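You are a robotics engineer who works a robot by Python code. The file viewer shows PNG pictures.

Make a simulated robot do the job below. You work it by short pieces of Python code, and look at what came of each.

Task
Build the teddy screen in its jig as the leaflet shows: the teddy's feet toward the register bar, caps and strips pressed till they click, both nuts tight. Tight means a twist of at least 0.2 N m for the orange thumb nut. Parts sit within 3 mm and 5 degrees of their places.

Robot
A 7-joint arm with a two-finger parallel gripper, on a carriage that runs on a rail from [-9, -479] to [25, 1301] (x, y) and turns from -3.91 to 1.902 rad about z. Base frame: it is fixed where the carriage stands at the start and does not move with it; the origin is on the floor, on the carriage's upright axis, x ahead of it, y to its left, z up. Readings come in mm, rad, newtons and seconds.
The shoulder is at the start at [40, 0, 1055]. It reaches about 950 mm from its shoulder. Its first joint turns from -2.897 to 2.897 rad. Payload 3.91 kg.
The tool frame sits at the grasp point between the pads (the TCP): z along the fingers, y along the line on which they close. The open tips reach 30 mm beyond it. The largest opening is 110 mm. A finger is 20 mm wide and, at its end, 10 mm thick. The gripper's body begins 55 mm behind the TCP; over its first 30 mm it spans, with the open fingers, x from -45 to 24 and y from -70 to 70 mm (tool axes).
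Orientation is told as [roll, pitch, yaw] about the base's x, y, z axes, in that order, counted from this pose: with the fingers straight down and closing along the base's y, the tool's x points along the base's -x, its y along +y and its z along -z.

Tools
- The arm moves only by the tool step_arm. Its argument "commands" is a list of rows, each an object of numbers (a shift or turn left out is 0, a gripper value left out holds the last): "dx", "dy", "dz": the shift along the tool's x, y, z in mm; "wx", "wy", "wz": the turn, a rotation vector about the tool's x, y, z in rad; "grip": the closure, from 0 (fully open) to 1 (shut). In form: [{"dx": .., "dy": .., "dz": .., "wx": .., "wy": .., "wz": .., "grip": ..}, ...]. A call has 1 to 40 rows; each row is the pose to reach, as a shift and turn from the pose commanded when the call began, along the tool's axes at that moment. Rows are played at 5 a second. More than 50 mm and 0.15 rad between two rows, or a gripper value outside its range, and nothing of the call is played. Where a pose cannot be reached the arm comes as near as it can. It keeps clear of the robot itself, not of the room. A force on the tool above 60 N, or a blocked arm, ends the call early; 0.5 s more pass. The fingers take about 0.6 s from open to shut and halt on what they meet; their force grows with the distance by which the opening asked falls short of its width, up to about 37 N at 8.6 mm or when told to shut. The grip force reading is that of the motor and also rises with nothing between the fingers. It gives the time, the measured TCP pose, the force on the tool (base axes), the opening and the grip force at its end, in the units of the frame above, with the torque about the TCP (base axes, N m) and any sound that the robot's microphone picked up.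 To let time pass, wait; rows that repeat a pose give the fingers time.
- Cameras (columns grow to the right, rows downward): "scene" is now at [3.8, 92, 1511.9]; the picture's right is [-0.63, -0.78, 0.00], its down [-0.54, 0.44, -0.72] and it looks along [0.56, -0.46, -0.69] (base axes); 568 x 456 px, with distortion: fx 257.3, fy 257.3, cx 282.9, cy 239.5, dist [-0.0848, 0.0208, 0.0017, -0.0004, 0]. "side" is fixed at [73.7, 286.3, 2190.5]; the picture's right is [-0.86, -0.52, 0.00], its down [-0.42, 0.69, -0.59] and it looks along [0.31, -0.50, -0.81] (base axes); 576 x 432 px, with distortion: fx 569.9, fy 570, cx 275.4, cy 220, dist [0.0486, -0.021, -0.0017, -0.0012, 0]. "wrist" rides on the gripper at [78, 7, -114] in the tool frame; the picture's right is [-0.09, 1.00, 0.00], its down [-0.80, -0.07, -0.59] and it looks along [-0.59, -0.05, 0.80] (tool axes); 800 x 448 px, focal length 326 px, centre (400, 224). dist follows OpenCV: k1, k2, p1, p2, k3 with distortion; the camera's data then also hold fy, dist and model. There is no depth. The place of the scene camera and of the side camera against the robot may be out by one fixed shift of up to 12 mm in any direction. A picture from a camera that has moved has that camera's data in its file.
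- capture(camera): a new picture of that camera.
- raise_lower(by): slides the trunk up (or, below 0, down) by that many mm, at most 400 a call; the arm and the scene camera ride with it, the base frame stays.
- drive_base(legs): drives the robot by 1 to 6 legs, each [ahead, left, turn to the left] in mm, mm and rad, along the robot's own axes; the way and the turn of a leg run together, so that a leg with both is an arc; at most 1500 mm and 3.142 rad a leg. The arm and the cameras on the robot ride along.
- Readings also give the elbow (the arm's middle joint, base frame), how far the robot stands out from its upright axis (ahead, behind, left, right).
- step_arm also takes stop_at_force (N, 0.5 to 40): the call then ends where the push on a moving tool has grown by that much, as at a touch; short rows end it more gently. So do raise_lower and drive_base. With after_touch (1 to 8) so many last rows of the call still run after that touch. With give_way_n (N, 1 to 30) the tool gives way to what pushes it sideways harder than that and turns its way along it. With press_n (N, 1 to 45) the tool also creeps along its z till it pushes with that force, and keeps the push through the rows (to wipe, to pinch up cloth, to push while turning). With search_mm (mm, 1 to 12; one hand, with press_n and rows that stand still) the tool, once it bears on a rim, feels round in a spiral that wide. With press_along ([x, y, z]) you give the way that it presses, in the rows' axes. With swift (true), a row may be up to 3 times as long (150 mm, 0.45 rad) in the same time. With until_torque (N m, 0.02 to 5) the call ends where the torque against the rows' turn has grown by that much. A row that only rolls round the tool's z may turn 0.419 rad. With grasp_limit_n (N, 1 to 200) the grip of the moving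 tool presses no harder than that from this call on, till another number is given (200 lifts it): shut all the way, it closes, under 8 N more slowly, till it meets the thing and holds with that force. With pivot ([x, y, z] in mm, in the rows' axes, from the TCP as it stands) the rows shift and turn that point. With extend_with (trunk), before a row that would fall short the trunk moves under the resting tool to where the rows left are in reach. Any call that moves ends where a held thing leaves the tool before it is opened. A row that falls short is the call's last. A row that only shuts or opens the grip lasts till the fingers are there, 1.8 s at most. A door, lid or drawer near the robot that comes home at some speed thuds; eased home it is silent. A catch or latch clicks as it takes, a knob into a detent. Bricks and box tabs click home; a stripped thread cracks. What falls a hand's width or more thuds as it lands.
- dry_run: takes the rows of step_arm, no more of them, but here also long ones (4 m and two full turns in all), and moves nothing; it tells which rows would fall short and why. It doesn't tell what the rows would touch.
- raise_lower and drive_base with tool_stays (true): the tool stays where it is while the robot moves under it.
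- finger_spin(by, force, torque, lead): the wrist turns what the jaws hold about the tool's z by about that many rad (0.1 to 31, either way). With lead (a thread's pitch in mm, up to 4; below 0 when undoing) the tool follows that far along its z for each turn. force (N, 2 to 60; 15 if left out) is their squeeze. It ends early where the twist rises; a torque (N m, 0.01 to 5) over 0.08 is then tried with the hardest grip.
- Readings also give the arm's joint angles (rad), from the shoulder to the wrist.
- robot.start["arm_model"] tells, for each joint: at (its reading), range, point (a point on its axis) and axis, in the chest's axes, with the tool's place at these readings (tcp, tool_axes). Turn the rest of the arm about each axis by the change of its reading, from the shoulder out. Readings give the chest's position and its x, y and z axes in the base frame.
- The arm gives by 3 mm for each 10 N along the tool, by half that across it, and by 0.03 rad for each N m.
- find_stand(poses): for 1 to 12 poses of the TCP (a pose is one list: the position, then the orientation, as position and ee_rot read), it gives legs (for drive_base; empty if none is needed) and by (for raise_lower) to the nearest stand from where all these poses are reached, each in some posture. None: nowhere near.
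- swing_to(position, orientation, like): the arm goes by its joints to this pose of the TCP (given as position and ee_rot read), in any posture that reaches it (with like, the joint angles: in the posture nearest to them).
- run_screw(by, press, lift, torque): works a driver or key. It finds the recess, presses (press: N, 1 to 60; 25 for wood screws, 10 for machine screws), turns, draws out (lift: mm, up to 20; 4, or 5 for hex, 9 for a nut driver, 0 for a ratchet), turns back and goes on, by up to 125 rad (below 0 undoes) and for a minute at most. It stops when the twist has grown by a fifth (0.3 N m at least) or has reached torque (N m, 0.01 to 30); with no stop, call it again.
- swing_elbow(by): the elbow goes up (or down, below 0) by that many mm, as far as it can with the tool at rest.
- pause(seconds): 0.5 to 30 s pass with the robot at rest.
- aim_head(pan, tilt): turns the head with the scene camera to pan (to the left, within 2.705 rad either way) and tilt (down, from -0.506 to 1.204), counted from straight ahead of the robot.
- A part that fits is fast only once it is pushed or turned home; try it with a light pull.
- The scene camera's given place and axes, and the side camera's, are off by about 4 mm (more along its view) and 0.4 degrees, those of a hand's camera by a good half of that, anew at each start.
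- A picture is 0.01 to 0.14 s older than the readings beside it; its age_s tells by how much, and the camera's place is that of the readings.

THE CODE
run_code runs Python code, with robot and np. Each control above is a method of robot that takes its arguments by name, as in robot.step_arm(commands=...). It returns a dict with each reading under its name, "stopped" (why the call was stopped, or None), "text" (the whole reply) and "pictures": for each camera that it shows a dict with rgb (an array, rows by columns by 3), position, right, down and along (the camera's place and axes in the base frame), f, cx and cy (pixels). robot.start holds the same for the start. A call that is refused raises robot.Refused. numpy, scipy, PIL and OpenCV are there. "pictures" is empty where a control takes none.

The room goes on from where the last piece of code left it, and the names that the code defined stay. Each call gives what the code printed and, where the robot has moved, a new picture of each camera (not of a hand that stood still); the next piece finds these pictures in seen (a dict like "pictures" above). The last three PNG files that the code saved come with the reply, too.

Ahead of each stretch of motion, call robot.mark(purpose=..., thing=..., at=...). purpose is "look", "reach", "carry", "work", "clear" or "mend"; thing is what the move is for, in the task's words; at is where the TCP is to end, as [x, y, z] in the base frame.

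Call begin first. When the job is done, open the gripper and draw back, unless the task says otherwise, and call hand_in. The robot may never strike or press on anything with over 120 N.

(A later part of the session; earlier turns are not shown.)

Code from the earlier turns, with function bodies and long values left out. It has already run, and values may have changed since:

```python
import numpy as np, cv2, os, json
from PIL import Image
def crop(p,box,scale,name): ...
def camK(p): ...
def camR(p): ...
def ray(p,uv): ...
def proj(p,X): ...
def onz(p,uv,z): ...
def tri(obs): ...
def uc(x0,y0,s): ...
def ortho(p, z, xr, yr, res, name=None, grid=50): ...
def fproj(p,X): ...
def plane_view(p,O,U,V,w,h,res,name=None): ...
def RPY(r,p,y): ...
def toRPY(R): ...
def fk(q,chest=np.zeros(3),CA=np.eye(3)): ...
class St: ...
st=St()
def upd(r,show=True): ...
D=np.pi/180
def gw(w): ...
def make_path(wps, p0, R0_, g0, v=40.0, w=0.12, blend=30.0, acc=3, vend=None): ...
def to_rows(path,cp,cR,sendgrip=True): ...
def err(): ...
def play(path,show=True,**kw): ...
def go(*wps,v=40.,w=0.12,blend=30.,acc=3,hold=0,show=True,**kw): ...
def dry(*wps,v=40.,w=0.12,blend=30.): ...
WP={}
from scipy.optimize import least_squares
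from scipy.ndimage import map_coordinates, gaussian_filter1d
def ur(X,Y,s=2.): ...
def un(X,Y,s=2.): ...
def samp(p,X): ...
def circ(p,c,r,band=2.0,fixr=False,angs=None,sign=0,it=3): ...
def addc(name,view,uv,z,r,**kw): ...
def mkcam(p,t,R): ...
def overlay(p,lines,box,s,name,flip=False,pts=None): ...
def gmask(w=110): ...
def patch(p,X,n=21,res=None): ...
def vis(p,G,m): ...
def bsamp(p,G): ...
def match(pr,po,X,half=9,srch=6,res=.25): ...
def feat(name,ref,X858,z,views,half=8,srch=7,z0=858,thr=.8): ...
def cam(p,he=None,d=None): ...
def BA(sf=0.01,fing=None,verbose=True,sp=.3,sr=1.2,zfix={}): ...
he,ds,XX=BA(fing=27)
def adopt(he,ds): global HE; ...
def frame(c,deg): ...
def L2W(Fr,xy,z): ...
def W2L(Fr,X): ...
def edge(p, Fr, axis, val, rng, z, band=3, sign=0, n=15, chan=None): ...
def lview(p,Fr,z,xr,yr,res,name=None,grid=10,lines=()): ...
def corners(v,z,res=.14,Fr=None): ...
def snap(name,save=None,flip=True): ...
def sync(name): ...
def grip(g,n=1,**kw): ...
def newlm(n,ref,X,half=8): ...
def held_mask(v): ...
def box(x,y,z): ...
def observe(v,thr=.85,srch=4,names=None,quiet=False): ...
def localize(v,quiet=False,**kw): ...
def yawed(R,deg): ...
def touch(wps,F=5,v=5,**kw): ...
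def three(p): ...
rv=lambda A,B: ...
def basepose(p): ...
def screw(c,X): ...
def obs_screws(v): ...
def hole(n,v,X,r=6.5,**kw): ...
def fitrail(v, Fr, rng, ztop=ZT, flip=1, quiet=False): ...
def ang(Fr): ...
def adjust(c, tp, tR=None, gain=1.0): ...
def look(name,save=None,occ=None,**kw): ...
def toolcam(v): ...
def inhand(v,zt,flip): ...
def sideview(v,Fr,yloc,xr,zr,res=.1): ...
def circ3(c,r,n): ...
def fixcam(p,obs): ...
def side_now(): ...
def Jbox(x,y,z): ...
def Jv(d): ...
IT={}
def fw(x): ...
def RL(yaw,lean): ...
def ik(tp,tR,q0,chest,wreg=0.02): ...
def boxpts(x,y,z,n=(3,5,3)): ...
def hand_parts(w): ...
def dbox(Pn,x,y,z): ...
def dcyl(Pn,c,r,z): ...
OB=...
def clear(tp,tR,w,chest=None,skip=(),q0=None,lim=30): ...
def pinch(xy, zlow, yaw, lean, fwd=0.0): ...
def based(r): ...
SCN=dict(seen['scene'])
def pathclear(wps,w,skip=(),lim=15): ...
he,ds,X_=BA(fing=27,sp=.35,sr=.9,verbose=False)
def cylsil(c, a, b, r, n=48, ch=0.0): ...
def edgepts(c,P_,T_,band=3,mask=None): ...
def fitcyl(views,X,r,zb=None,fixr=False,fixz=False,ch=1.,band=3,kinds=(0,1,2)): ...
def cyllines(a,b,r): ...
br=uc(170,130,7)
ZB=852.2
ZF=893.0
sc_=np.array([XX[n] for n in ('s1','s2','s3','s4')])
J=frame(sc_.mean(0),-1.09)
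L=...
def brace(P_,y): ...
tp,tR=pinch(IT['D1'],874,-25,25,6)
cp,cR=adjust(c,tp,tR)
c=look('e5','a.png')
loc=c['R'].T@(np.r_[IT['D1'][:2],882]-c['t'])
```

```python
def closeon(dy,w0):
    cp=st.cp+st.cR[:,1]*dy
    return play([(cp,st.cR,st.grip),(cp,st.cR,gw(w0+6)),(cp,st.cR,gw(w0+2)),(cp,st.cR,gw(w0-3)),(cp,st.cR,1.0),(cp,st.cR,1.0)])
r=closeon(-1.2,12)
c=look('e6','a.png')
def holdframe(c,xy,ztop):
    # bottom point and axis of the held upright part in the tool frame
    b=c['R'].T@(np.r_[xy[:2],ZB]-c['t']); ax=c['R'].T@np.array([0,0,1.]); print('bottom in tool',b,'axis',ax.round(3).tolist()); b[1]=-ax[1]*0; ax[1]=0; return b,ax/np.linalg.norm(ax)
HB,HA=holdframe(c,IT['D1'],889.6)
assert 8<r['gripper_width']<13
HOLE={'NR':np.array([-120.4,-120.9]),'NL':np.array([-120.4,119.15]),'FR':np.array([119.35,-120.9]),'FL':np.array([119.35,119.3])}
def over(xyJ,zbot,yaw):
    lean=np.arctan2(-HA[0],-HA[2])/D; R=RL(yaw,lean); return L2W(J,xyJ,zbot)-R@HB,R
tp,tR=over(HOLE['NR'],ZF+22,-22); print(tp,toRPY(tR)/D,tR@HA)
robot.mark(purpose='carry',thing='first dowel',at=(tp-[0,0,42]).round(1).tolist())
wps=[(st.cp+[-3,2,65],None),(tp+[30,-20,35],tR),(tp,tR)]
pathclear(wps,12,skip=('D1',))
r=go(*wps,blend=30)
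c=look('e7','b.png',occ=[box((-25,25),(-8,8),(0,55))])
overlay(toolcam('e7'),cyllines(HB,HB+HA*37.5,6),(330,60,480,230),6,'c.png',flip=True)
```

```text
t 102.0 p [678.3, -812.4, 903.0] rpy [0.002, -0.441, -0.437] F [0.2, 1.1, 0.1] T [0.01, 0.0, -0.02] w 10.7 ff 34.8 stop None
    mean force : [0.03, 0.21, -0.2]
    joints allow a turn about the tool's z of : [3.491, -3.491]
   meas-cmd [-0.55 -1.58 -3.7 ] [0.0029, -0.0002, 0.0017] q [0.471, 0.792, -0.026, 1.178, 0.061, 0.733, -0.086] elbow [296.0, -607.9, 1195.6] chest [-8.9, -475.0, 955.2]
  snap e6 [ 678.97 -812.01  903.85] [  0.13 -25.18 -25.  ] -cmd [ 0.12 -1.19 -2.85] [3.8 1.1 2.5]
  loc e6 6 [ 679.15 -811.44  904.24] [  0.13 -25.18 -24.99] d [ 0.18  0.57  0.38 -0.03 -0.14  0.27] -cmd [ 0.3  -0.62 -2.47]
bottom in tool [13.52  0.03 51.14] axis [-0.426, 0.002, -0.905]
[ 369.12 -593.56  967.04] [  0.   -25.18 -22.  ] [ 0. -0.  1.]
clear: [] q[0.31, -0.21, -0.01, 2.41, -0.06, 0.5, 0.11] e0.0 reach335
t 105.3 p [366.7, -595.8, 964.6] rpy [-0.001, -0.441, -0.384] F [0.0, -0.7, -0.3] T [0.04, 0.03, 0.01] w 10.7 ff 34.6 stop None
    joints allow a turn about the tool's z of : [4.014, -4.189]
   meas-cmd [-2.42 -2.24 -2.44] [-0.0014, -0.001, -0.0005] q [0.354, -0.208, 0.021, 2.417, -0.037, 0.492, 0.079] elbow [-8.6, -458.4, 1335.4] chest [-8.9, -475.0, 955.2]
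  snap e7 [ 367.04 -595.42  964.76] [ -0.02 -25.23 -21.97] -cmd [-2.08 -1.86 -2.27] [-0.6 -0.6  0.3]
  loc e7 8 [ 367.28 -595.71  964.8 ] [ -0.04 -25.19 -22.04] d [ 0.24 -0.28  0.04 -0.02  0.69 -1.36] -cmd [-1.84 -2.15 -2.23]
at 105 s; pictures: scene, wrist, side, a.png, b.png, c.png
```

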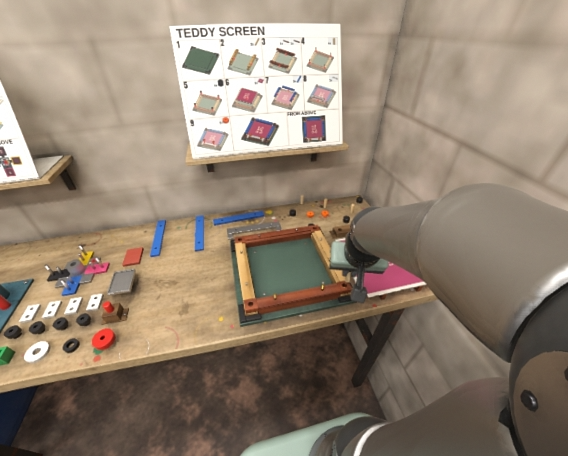

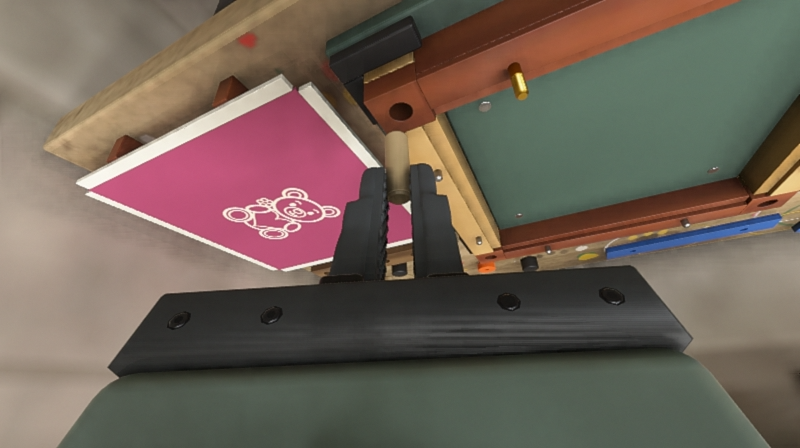

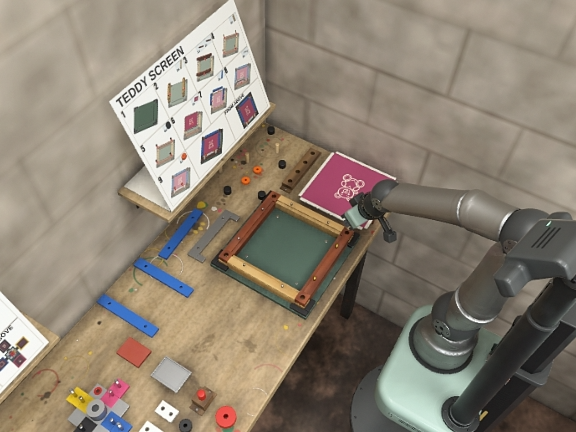

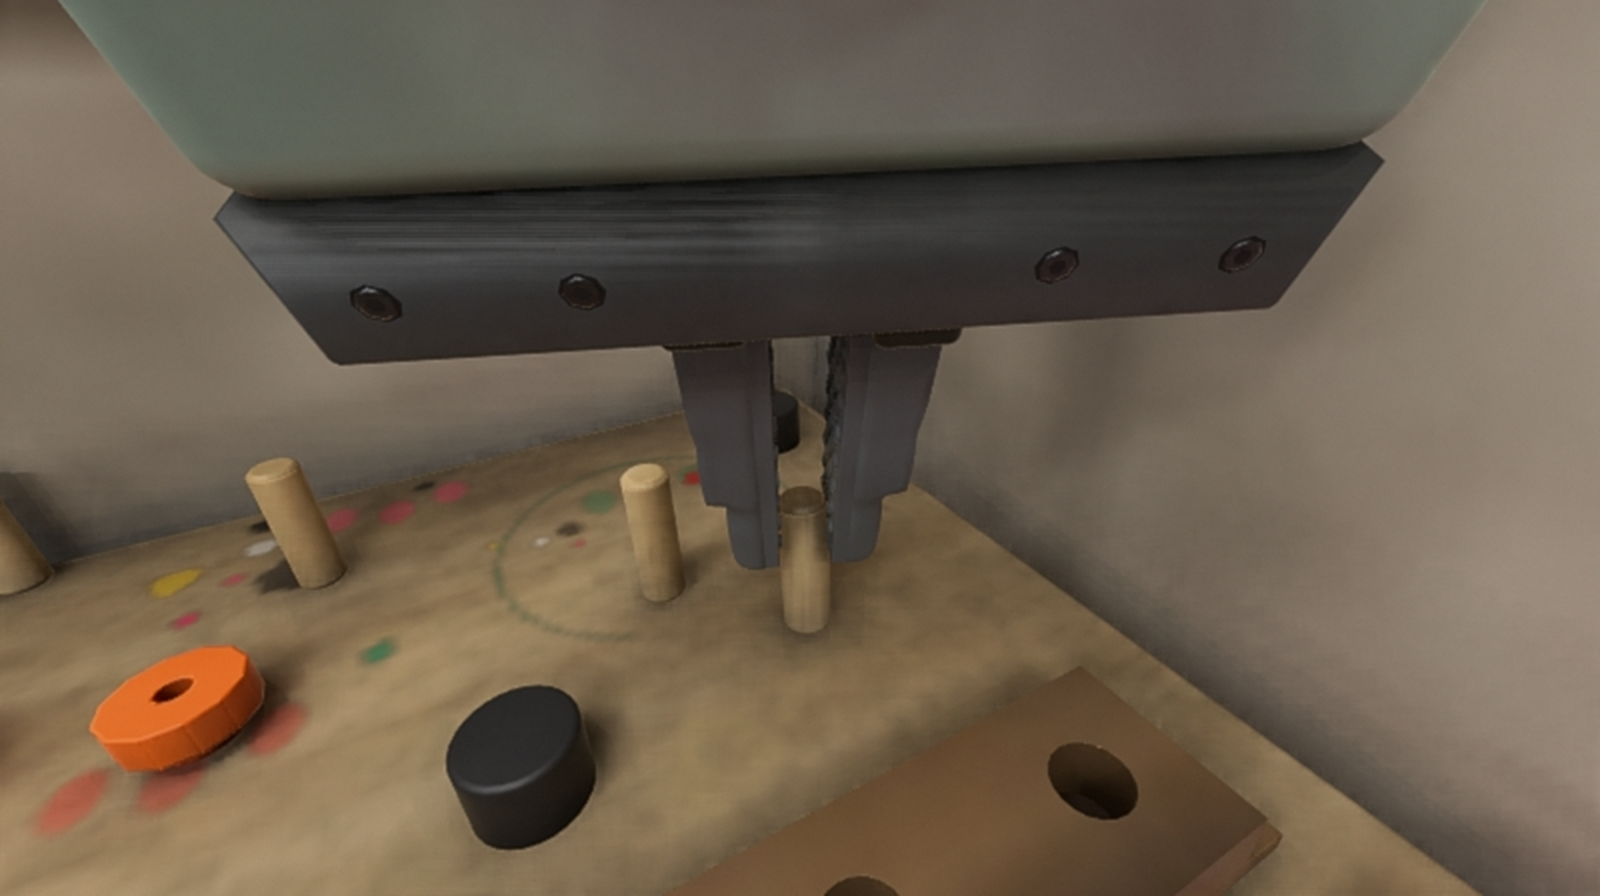

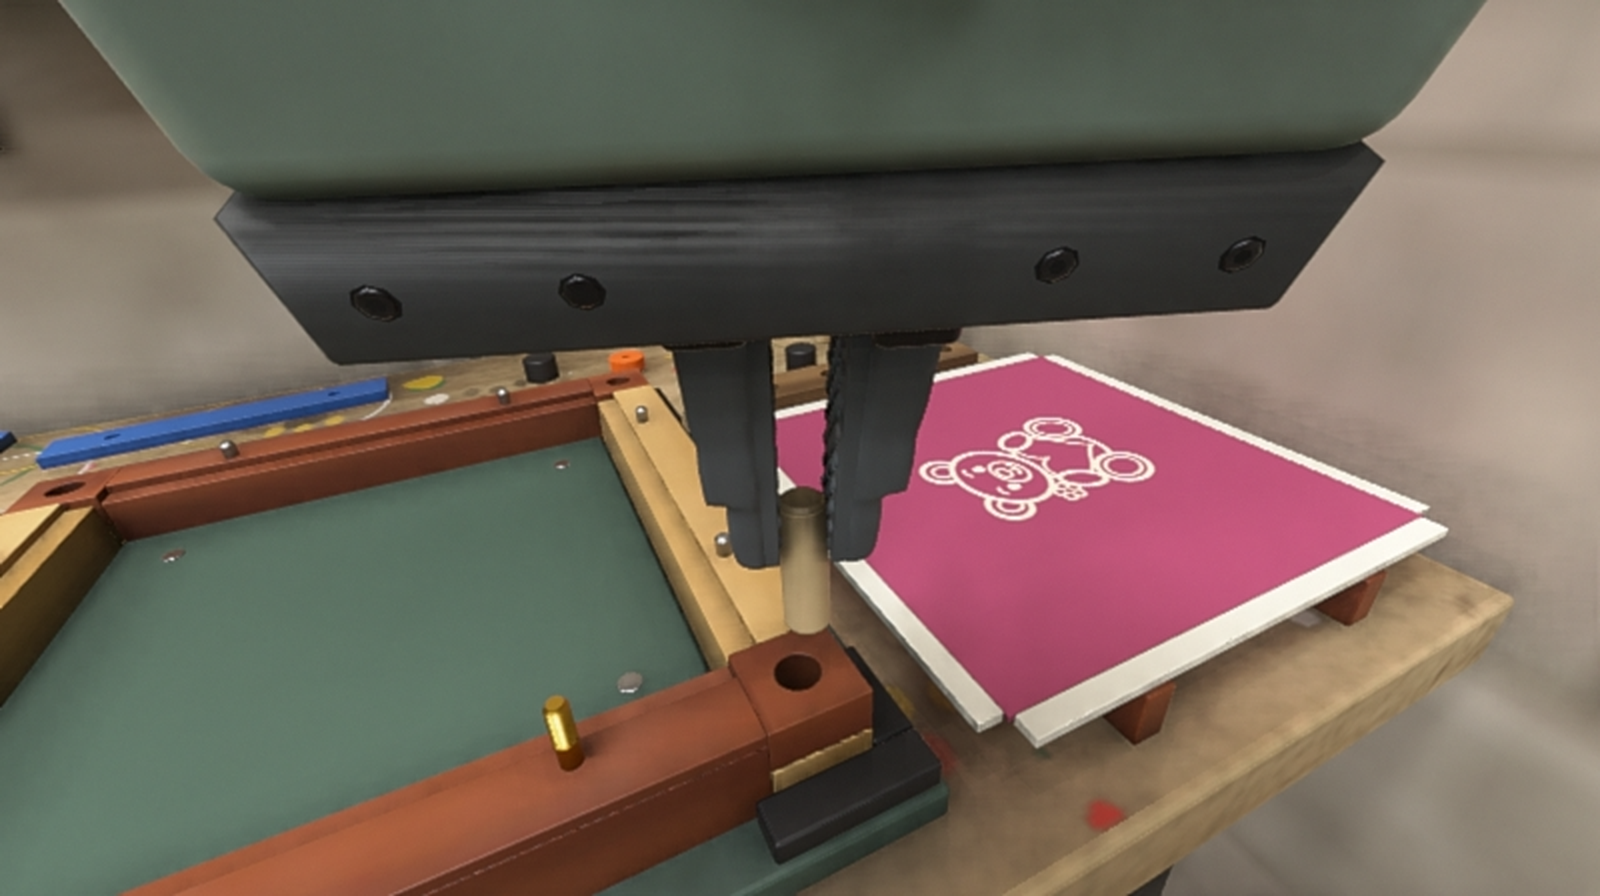

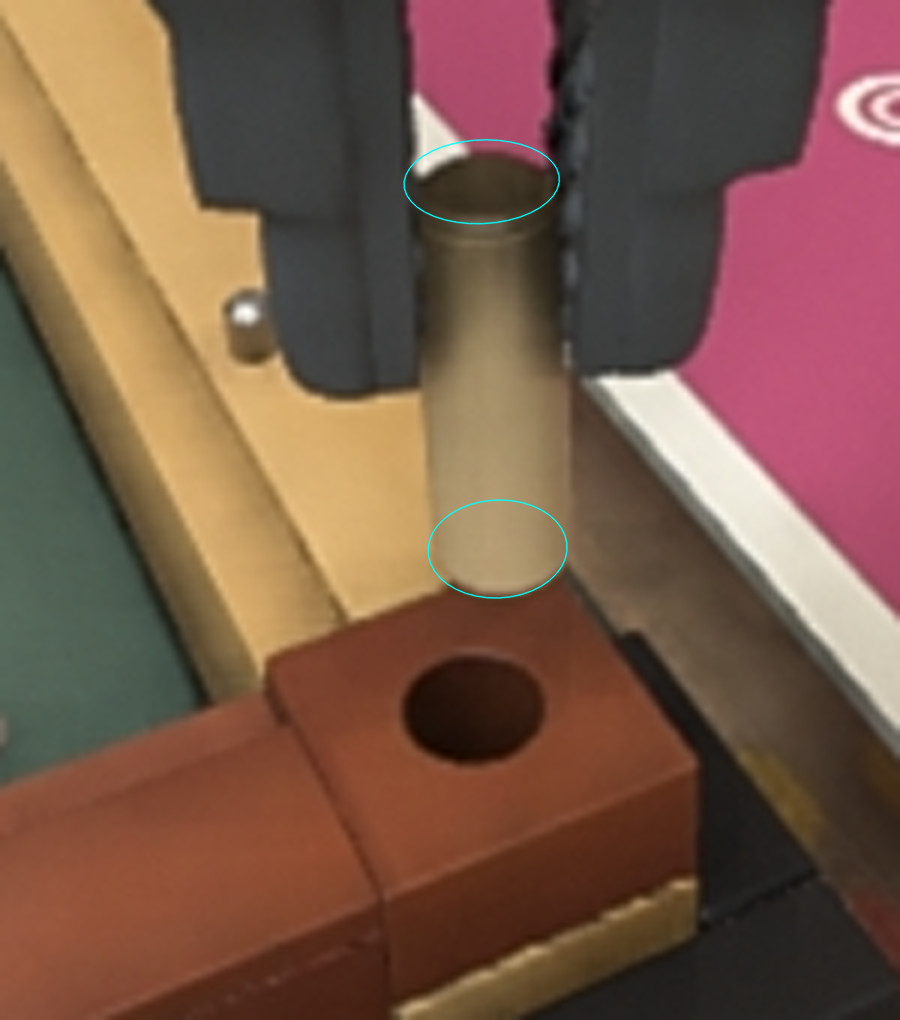

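```python
def holeerr(c,key):
    h,rr,e=circ(c,L2W(J,HOLE[key],ZF),6.5,sign=1,band=1.8); b=c['t']+c['R']@HB
    print(key,'hole',W2L(J,h),round(rr,2),round(e,2),'bottom',W2L(J,b),round(b[2],1),'axis',(c['R']@HA).round(3).tolist()); return h,b
h,b=holeerr(c,'NR')
d=h-b; d[2]=ZF+7-b[2]
r=go((st.cp+d*[1,1,.4],None),(st.cp+d,None),v=8,blend=3,acc=2)
c=look('e8',occ=[box((-25,25),(-8,8),(0,55))]); b=c['t']+c['R']@HB; print(W2L(J,b),b[2],W2L(J,h))
overlay(c,cyllines(b,b+c['R']@HA*37.5,6)+[circ3(h,6.5,np.array([0,0,1.]))],(350,80,450,180),9,'c.png',flip=True)
```

```text
NR hole [-120.56 -120.79] 6.46 0.05 bottom [-122.21 -123.12] 912.8 axis [0.0, 0.001, 1.0]
t 106.5 p [369.2, -592.7, 952.1] rpy [0.0, -0.438, -0.386] F [0.7, 0.2, 0.0] T [0.04, 0.02, 0.01] w 10.7 ff 34.9 stop None
    joints allow a turn about the tool's z of : [4.014, -4.189]
   meas-cmd [-1.62 -1.44 -2.17] [0.0006, 0.0014, -0.002] q [0.356, -0.183, 0.033, 2.436, -0.047, 0.45, 0.101] elbow [-1.9, -463.2, 1338.2] chest [-8.9, -475.0, 955.2]
  snap e8 [ 368.69 -592.99  952.48] [  0.05 -25.15 -22.09] -cmd [-2.13 -1.73 -1.78] [ 1.   0.3 -1.2]
  loc e8 6 [ 369.18 -592.95  952.29] [ -0.01 -25.09 -22.05] d [ 0.49  0.04 -0.19 -0.45  1.3   0.36] -cmd [-1.64 -1.69 -1.98]
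[-120.44 -120.27] 900.2355162249199 [-120.56 -120.79]
at 106 s; pictures: scene, wrist, side, c.png
```

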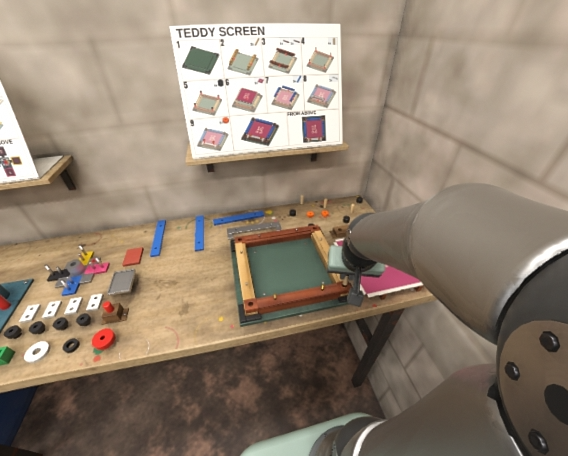

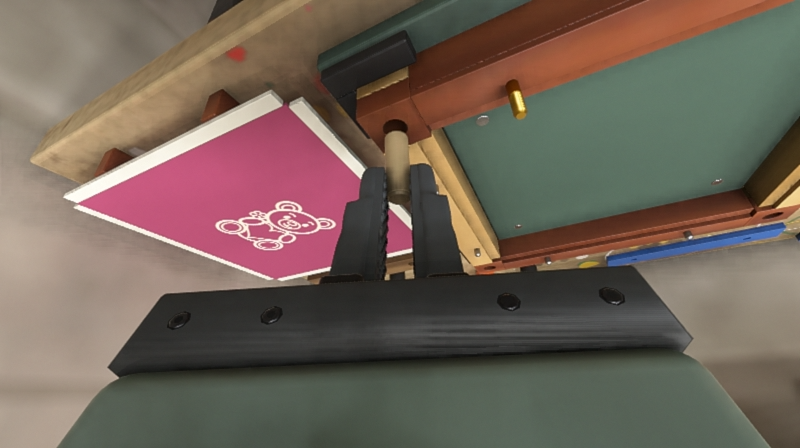

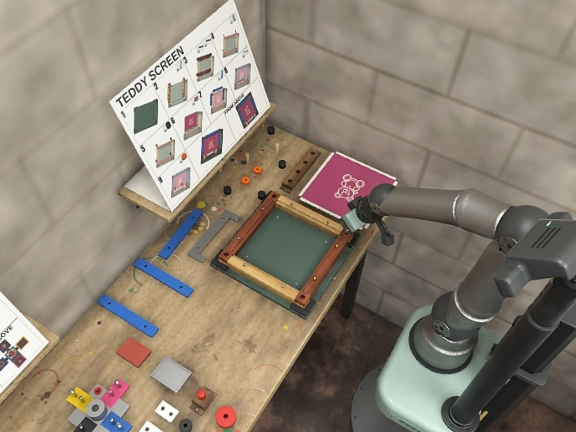

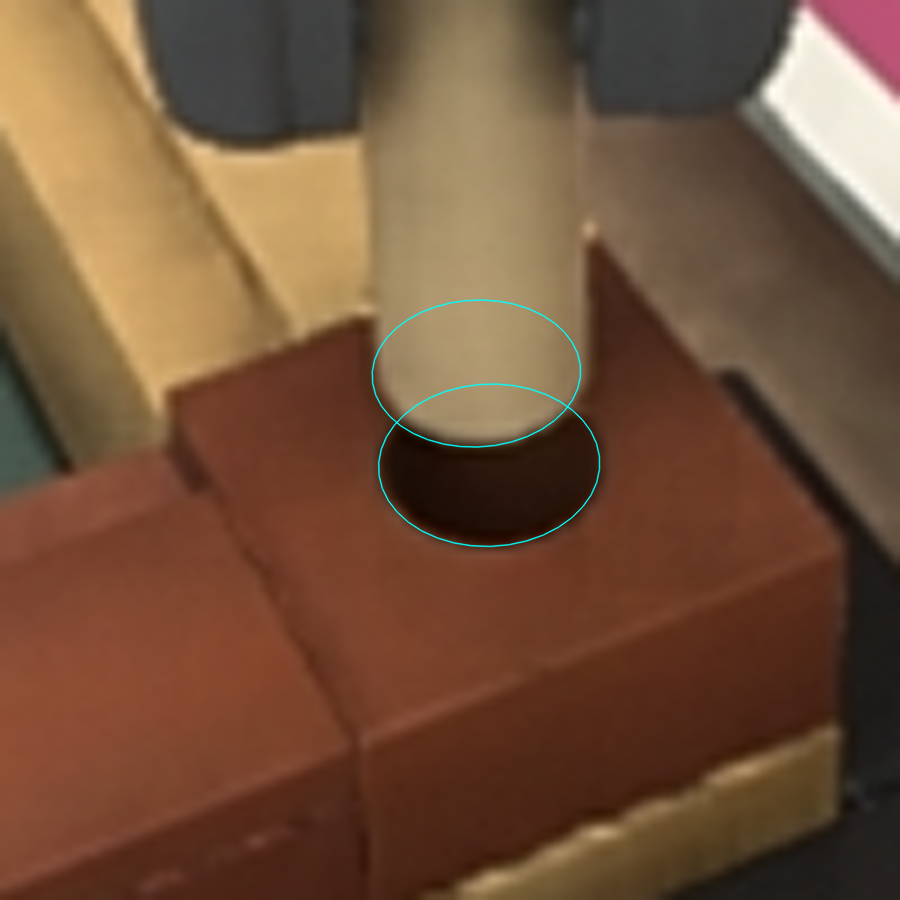

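```python
r=touch([(st.cp+[0,-0.1,-27],None)],F=8,v=5)
c=look('e9',occ=[box((-25,25),(-8,8),(0,55))]); b=c['t']+c['R']@HB; print(W2L(J,b),b[2])
```

```text
t 108.2 p [370.2, -592.9, 925.5] rpy [0.002, -0.438, -0.384] F [0.5, -0.1, 0.0] T [-0.01, -0.01, -0.01] w 10.7 ff 34.9 stop None
    joints allow a turn about the tool's z of : [4.014, -4.189]
  snap e9 [ 370.83 -593.19  925.72] [  0.06 -25.1  -22.03] -cmd [ 0.   -1.83 -1.54] [ 1.4  1.1 -0.2]
  loc e9 4 [ 370.94 -593.27  926.02] [  0.04 -25.12 -22.02] d [ 0.11 -0.08  0.3  -0.45 -0.24  0.02] -cmd [ 0.11 -1.91 -1.24]
[-118.64 -120.53] 873.9758791774797
at 108 s; pictures: scene, wrist, side
```

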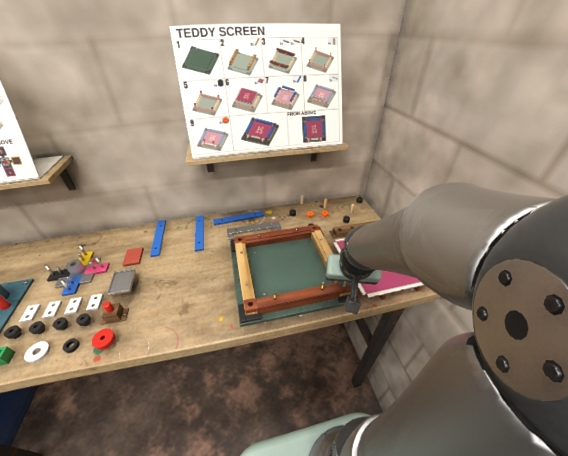

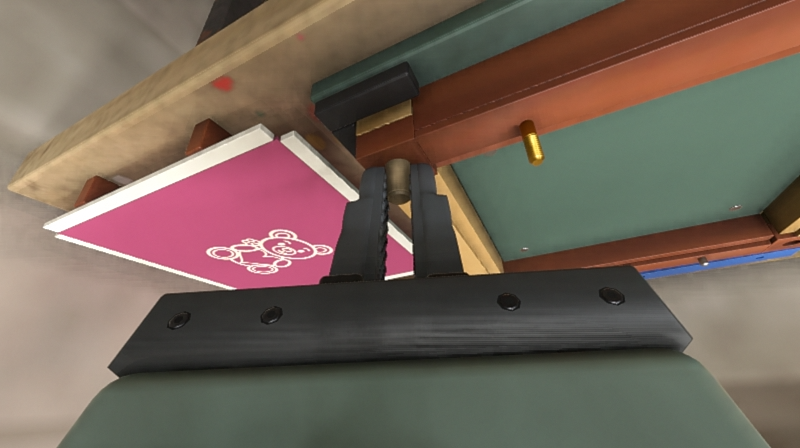

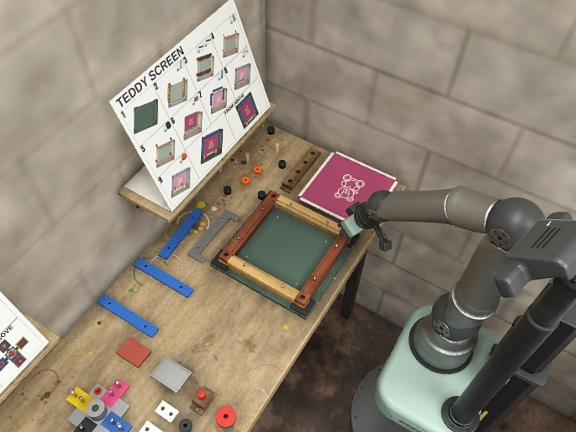

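```python
robot.mark(purpose='clear',thing='first dowel',at=[365,-592,975])
r=grip(gw(30),2)
c=look('e10'); x,e=fitcyl(['e10'],L2W(J,(-119.3,-120.8),901.7),6,zb=ZF,fixr=True,fixz=True,kinds=(0,2)); print('dowel',W2L(J,x),e)
overlay(c,cyllines((x[0],x[1],ZF),x[:3],6),(350,120,450,220),8,'c.png',flip=True)
def prepick(n,yaw,lean,fwd,zl,w=28):
    tp,tR=pinch(IT[n],zl,yaw,lean,fwd); return tp,tR,tp-tR[:,2]*12+[0,0,24]
tp,tR,pre=prepick('D2',-20,25,6,874)
robot.mark(purpose='reach',thing='second dowel',at=tp.round(1).tolist())
wps=[(st.cp+[-3,0,45],None),(pre+[-45,18,25],tR),(pre,tR,gw(26))]
pathclear(wps+[(tp,tR)],None,skip=('D1','D2'))
r=go(*wps,blend=30)
c=look('f1','a.png'); x,e=fitcyl(['f1'],[*IT['D2'][:2],889.5],6,fixr=True,fixz=True,band=2); print(x,IT['D2'],e)
```

```text
t 108.9 p [370.1, -592.9, 925.4] rpy [0.002, -0.438, -0.384] F [-0.3, -0.6, -0.2] T [0.01, -0.01, -0.03] w 30.3 ff 0.0 stop None
    mean force : [0.08, -0.06, 0.0]
    joints allow a turn about the tool's z of : [4.014, -4.189]
   meas-cmd [-0.72 -1.54 -1.87] [0.0023, 0.0007, 0.0008] q [0.361, -0.126, 0.042, 2.473, -0.063, 0.356, 0.12] elbow [23.4, -467.2, 1335.9] chest [-8.9, -475.0, 955.2]
  snap e10 [ 370.84 -592.95  925.66] [  0.06 -25.1  -22.02] -cmd [ 0.02 -1.6  -1.61] [1.5 1.1 0.2]
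  loc e10 1 [ 370.9  -593.07  925.96] [  0.04 -25.11 -22.01] d [ 0.06 -0.12  0.31 -0.44 -0.16  0.02] -cmd [ 0.07 -1.71 -1.3 ]
dowel [-116.64 -121.75] 0.16899326771987533
clear: [] q[0.45, 0.85, 0.03, 1.08, 0.02, 0.78, -0.1] e0.0 reach673
t 112.4 p [705.7, -784.4, 935.6] rpy [0.008, -0.434, -0.349] F [-0.7, 0.3, 0.5] T [0.01, -0.04, 0.0] w 25.7 ff 0.1 stop None
    joints allow a turn about the tool's z of : [3.491, -3.316]
   meas-cmd [ 0.33 -1.66 -2.88] [0.0076, -0.0003, 0.0034] q [0.435, 0.812, -0.017, 1.052, 0.079, 0.848, -0.134] elbow [305.2, -602.4, 1191.5] chest [-8.8, -475.0, 955.2]
  snap f1 [ 705.73 -784.92  935.31] [  0.45 -24.81 -20.03] -cmd [ 0.36 -2.18 -3.17] [7.8 0.6 2.8]
  loc f1 5 [ 705.82 -784.4   935.42] [  0.45 -24.81 -19.99] d [0.09 0.52 0.11 0.07 0.05 0.62] -cmd [ 0.44 -1.66 -3.06]
[ 717.97 -787.63  889.5     6.  ] [ 718.38 -787.48  889.46] 0.2101191132316285
at 112 s; pictures: scene, wrist, side, c.png, a.png
```

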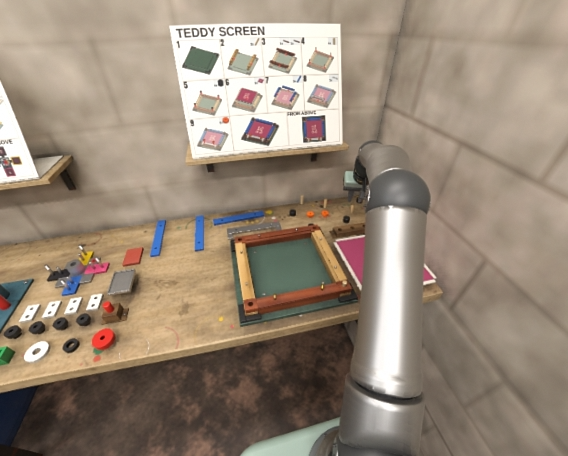

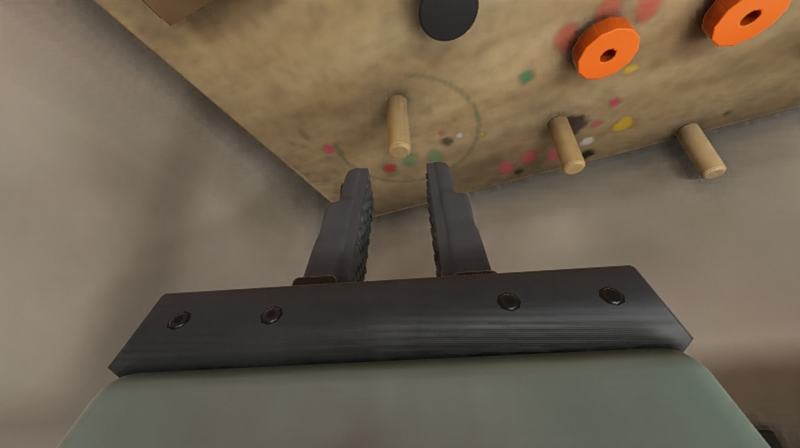

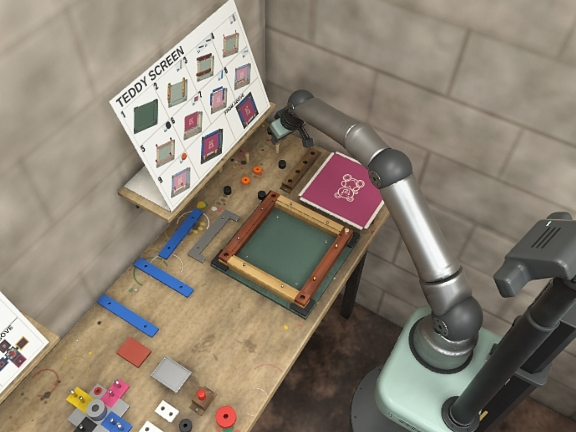

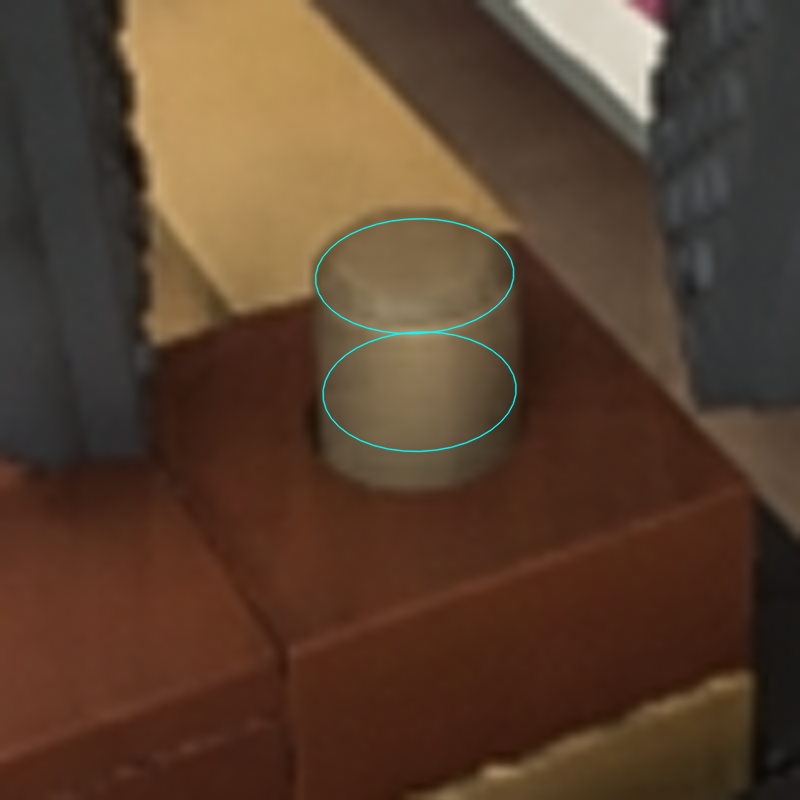

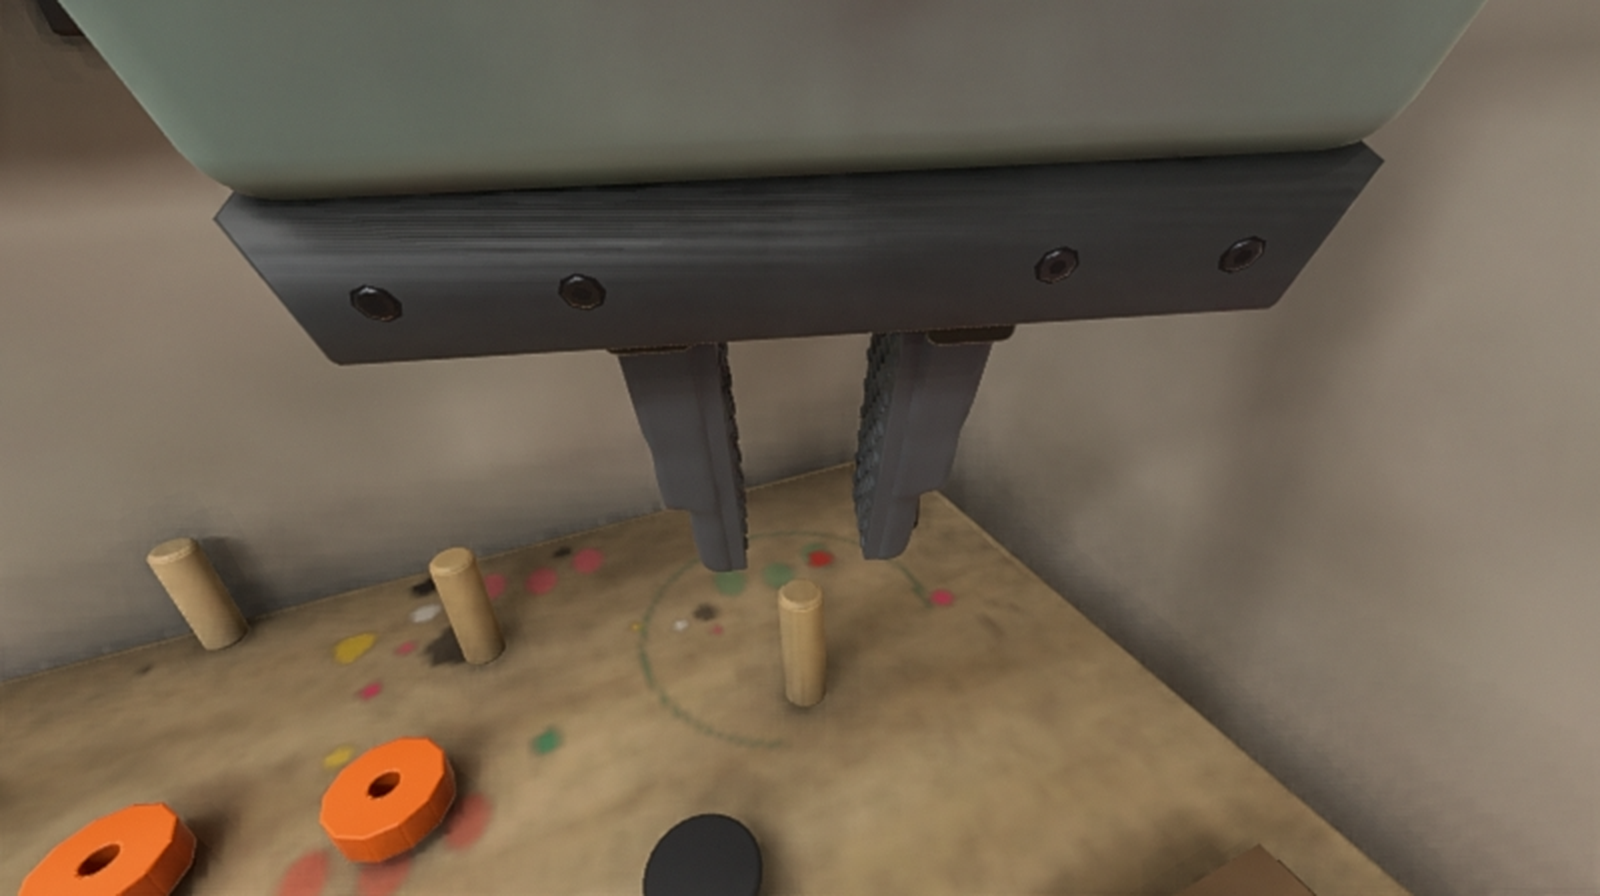

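```python
x1,e=fitcyl(['e10'],L2W(J,(-119.5,-120.8),905),6,zb=ZF,fixr=True,band=2,ch=2.5); print('dowel',W2L(J,x1),x1,e)
def zoom(v,uv,h=22,s=12,g=1.8):
    u,v_=int(uv[0]),int(uv[1]); im=np.pad(WP[v]['rgb'],((h,h),(h,h),(0,0)))[v_:v_+2*h,u:u+2*h]
    return cv2.resize(np.clip(im*g,0,255).astype(np.uint8),None,fx=s,fy=s,interpolation=cv2.INTER_CUBIC)[::-1,::-1]
Image.fromarray(np.hstack([zoom('d2',ur(824,809),g=2.5),zoom('a5',ur(796,665)),zoom('a3',ur(786,853))])).save('a.png')
```

```text
dowel [-118.96 -120.67] [ 379.41 -596.93  906.43    6.  ] 0.19026345042631154
at 112 s; pictures: a.png
```

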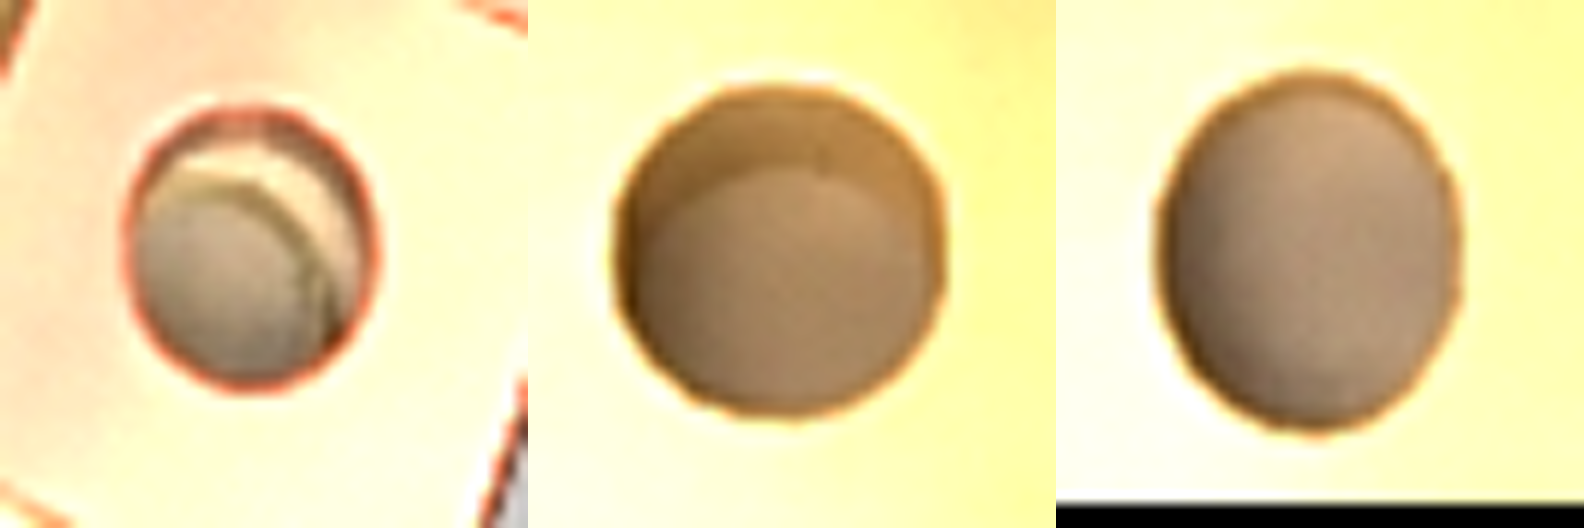

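```python
OB.pop('D1'); DOW={'NR':W2L(J,x1)}
OB['dNR']=lambda P_:dcyl(P_,np.array([-120,-120.]),6,906)
OCC=[box((-25,25),(-8,8),(0,55))]
def grab_dowel(n,v,tp,tR,tag,via=14):
    global HB,HA
    c=cam(v); cp,cR=adjust(c,tp,tR)
    r=go((cp+[0,0,via]-tR[:,2]*3,cR),(cp,cR),v=14,blend=6)
    assert np.linalg.norm(r['ft_force'])<3.5
    c=look(tag+'a'); x,e=fitcyl([tag+'a'],[*IT[n][:2],889.5],6,fixr=True,fixz=True,band=2,ch=2.5); loc=c['R'].T@(np.r_[x[:2],882]-c['t']); print('dowel',x,e,'in tool',loc)
    assert abs(loc[1])<3.5 and np.linalg.norm(x[:2]-IT[n][:2])<2.5
    IT[n][:2]=(IT[n][:2]+x[:2])/2
    r=closeon(loc[1]*.9,12); c=look(tag+'b'); HB,HA=holdframe(c,IT[n],889.6)
    assert 8<r['gripper_width']<13
    OB.pop(n)
IT['D2'][:2]=(IT['D2'][:2]+x[:2])/2
tp,tR,pre=prepick('D2',-20,25,6,874)
grab_dowel('D2','f1',tp,tR,'f2')
tp,tR=over(HOLE['NL'],ZF+22,5)
robot.mark(purpose='carry',thing='second dowel',at=(tp-[0,0,42]).round(1).tolist())
wps=[(st.cp+[-20,8,60],None),([560,-610,985],RL(-10,25)),(tp+[15,-15,30],tR),(tp,tR)]
pathclear(wps,12)
r=go(*wps,blend=30)
c=look('f3','a.png',occ=OCC); h,b=holeerr(c,'NL')
overlay(c,cyllines(b,b+c['R']@HA*37.5,6)+[circ3(h,6.5,np.array([0,0,1.]))],(330,60,480,230),6,'c.png',flip=True)
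```

```text
t 113.7 p [709.1, -784.9, 903.3] rpy [-0.004, -0.433, -0.345] F [-0.1, 0.3, 0.1] T [-0.01, 0.0, -0.01] w 25.7 ff 0.0 stop None
    joints allow a turn about the tool's z of : [3.491, -3.316]
   meas-cmd [-0.39 -2.01 -3.37] [0.0056, 0.005, 0.0058] q [0.428, 0.845, -0.021, 1.079, 0.073, 0.787, -0.133] elbow [311.4, -602.9, 1180.8] chest [-8.9, -475.0, 955.2]
  snap f2a [ 709.31 -785.01  903.86] [ -0.18 -24.86 -19.76] -cmd [-0.18 -2.12 -2.81] [5.9 4.  6.2]
  loc f2a 5 [ 709.74 -784.73  904.15] [ -0.16 -24.83 -19.79] d [ 0.43  0.28  0.29  0.52  0.28 -0.28] -cmd [ 0.25 -1.84 -2.51]
dowel [ 717.43 -786.86  889.5     6.  ] 0.15626797118962354 in tool [ 2.08  0.66 23.44]
t 115.3 p [710.5, -782.7, 903.4] rpy [-0.003, -0.434, -0.353] F [-0.2, 0.7, -0.2] T [0.01, -0.01, -0.02] w 10.5 ff 32.6 stop None
    mean force : [0.04, -0.05, 0.18]
    joints allow a turn about the tool's z of : [3.491, -3.316]
   meas-cmd [ 0.81 -0.37 -3.26] [0.0061, 0.0038, -0.0018] q [0.422, 0.843, -0.026, 1.082, 0.072, 0.784, -0.122] elbow [312.1, -604.2, 1180.9] chest [-8.9, -475.0, 955.2]
  snap f2b [ 709.89 -783.76  903.92] [ -0.16 -24.88 -20.24] -cmd [ 0.2  -1.42 -2.74] [ 6.2  3.5 -2. ]
  loc f2b 5 [ 710.02 -783.34  904.13] [ -0.14 -24.85 -20.27] d [ 0.13  0.42  0.21  0.51  0.37 -0.25] -cmd [ 0.33 -1.   -2.53]
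bottom in tool [13.98 -0.82 50.75] axis [-0.42, -0.002, -0.907]
clear: [(7, ('wrist', 'leaflet')), (12, ('fore', 'leaflet'))] q[-0.32, -0.19, 0.08, 2.39, -0.23, 0.53, 0.48] e0.0 reach342
t 119.4 p [373.9, -360.8, 963.6] rpy [0.005, -0.432, 0.088] F [-0.4, -0.4, -0.6] T [-0.02, 0.03, -0.01] w 10.5 ff 32.4 stop None
    joints allow a turn about the tool's z of : [2.094, -3.665]
   meas-cmd [-0.02 -2.92 -3.33] [0.0044, 0.0021, 0.0028] q [0.099, -0.204, 0.442, 2.395, -0.035, 0.513, 0.288] elbow [-11.5, -453.9, 1335.4] chest [-8.9, -475.0, 955.3]
  snap f3 [ 373.58 -359.58  964.31] [  0.28 -24.74   5.12] -cmd [-0.34 -1.7  -2.62] [4.3 2.3 4.1]
  loc f3 1 [ 373.8  -359.41  964.56] [  0.24 -24.79   5.21] d [ 0.21  0.16  0.24 -0.56 -0.96  1.23] -cmd [-0.12 -1.54 -2.37]
NL hole [-121.1   119.12] 6.41 0.05 bottom [-120.57  117.85] 912.6 axis [0.001, -0.004, 1.0]
at 119 s; pictures: scene, wrist, side, a.png, c.png
```

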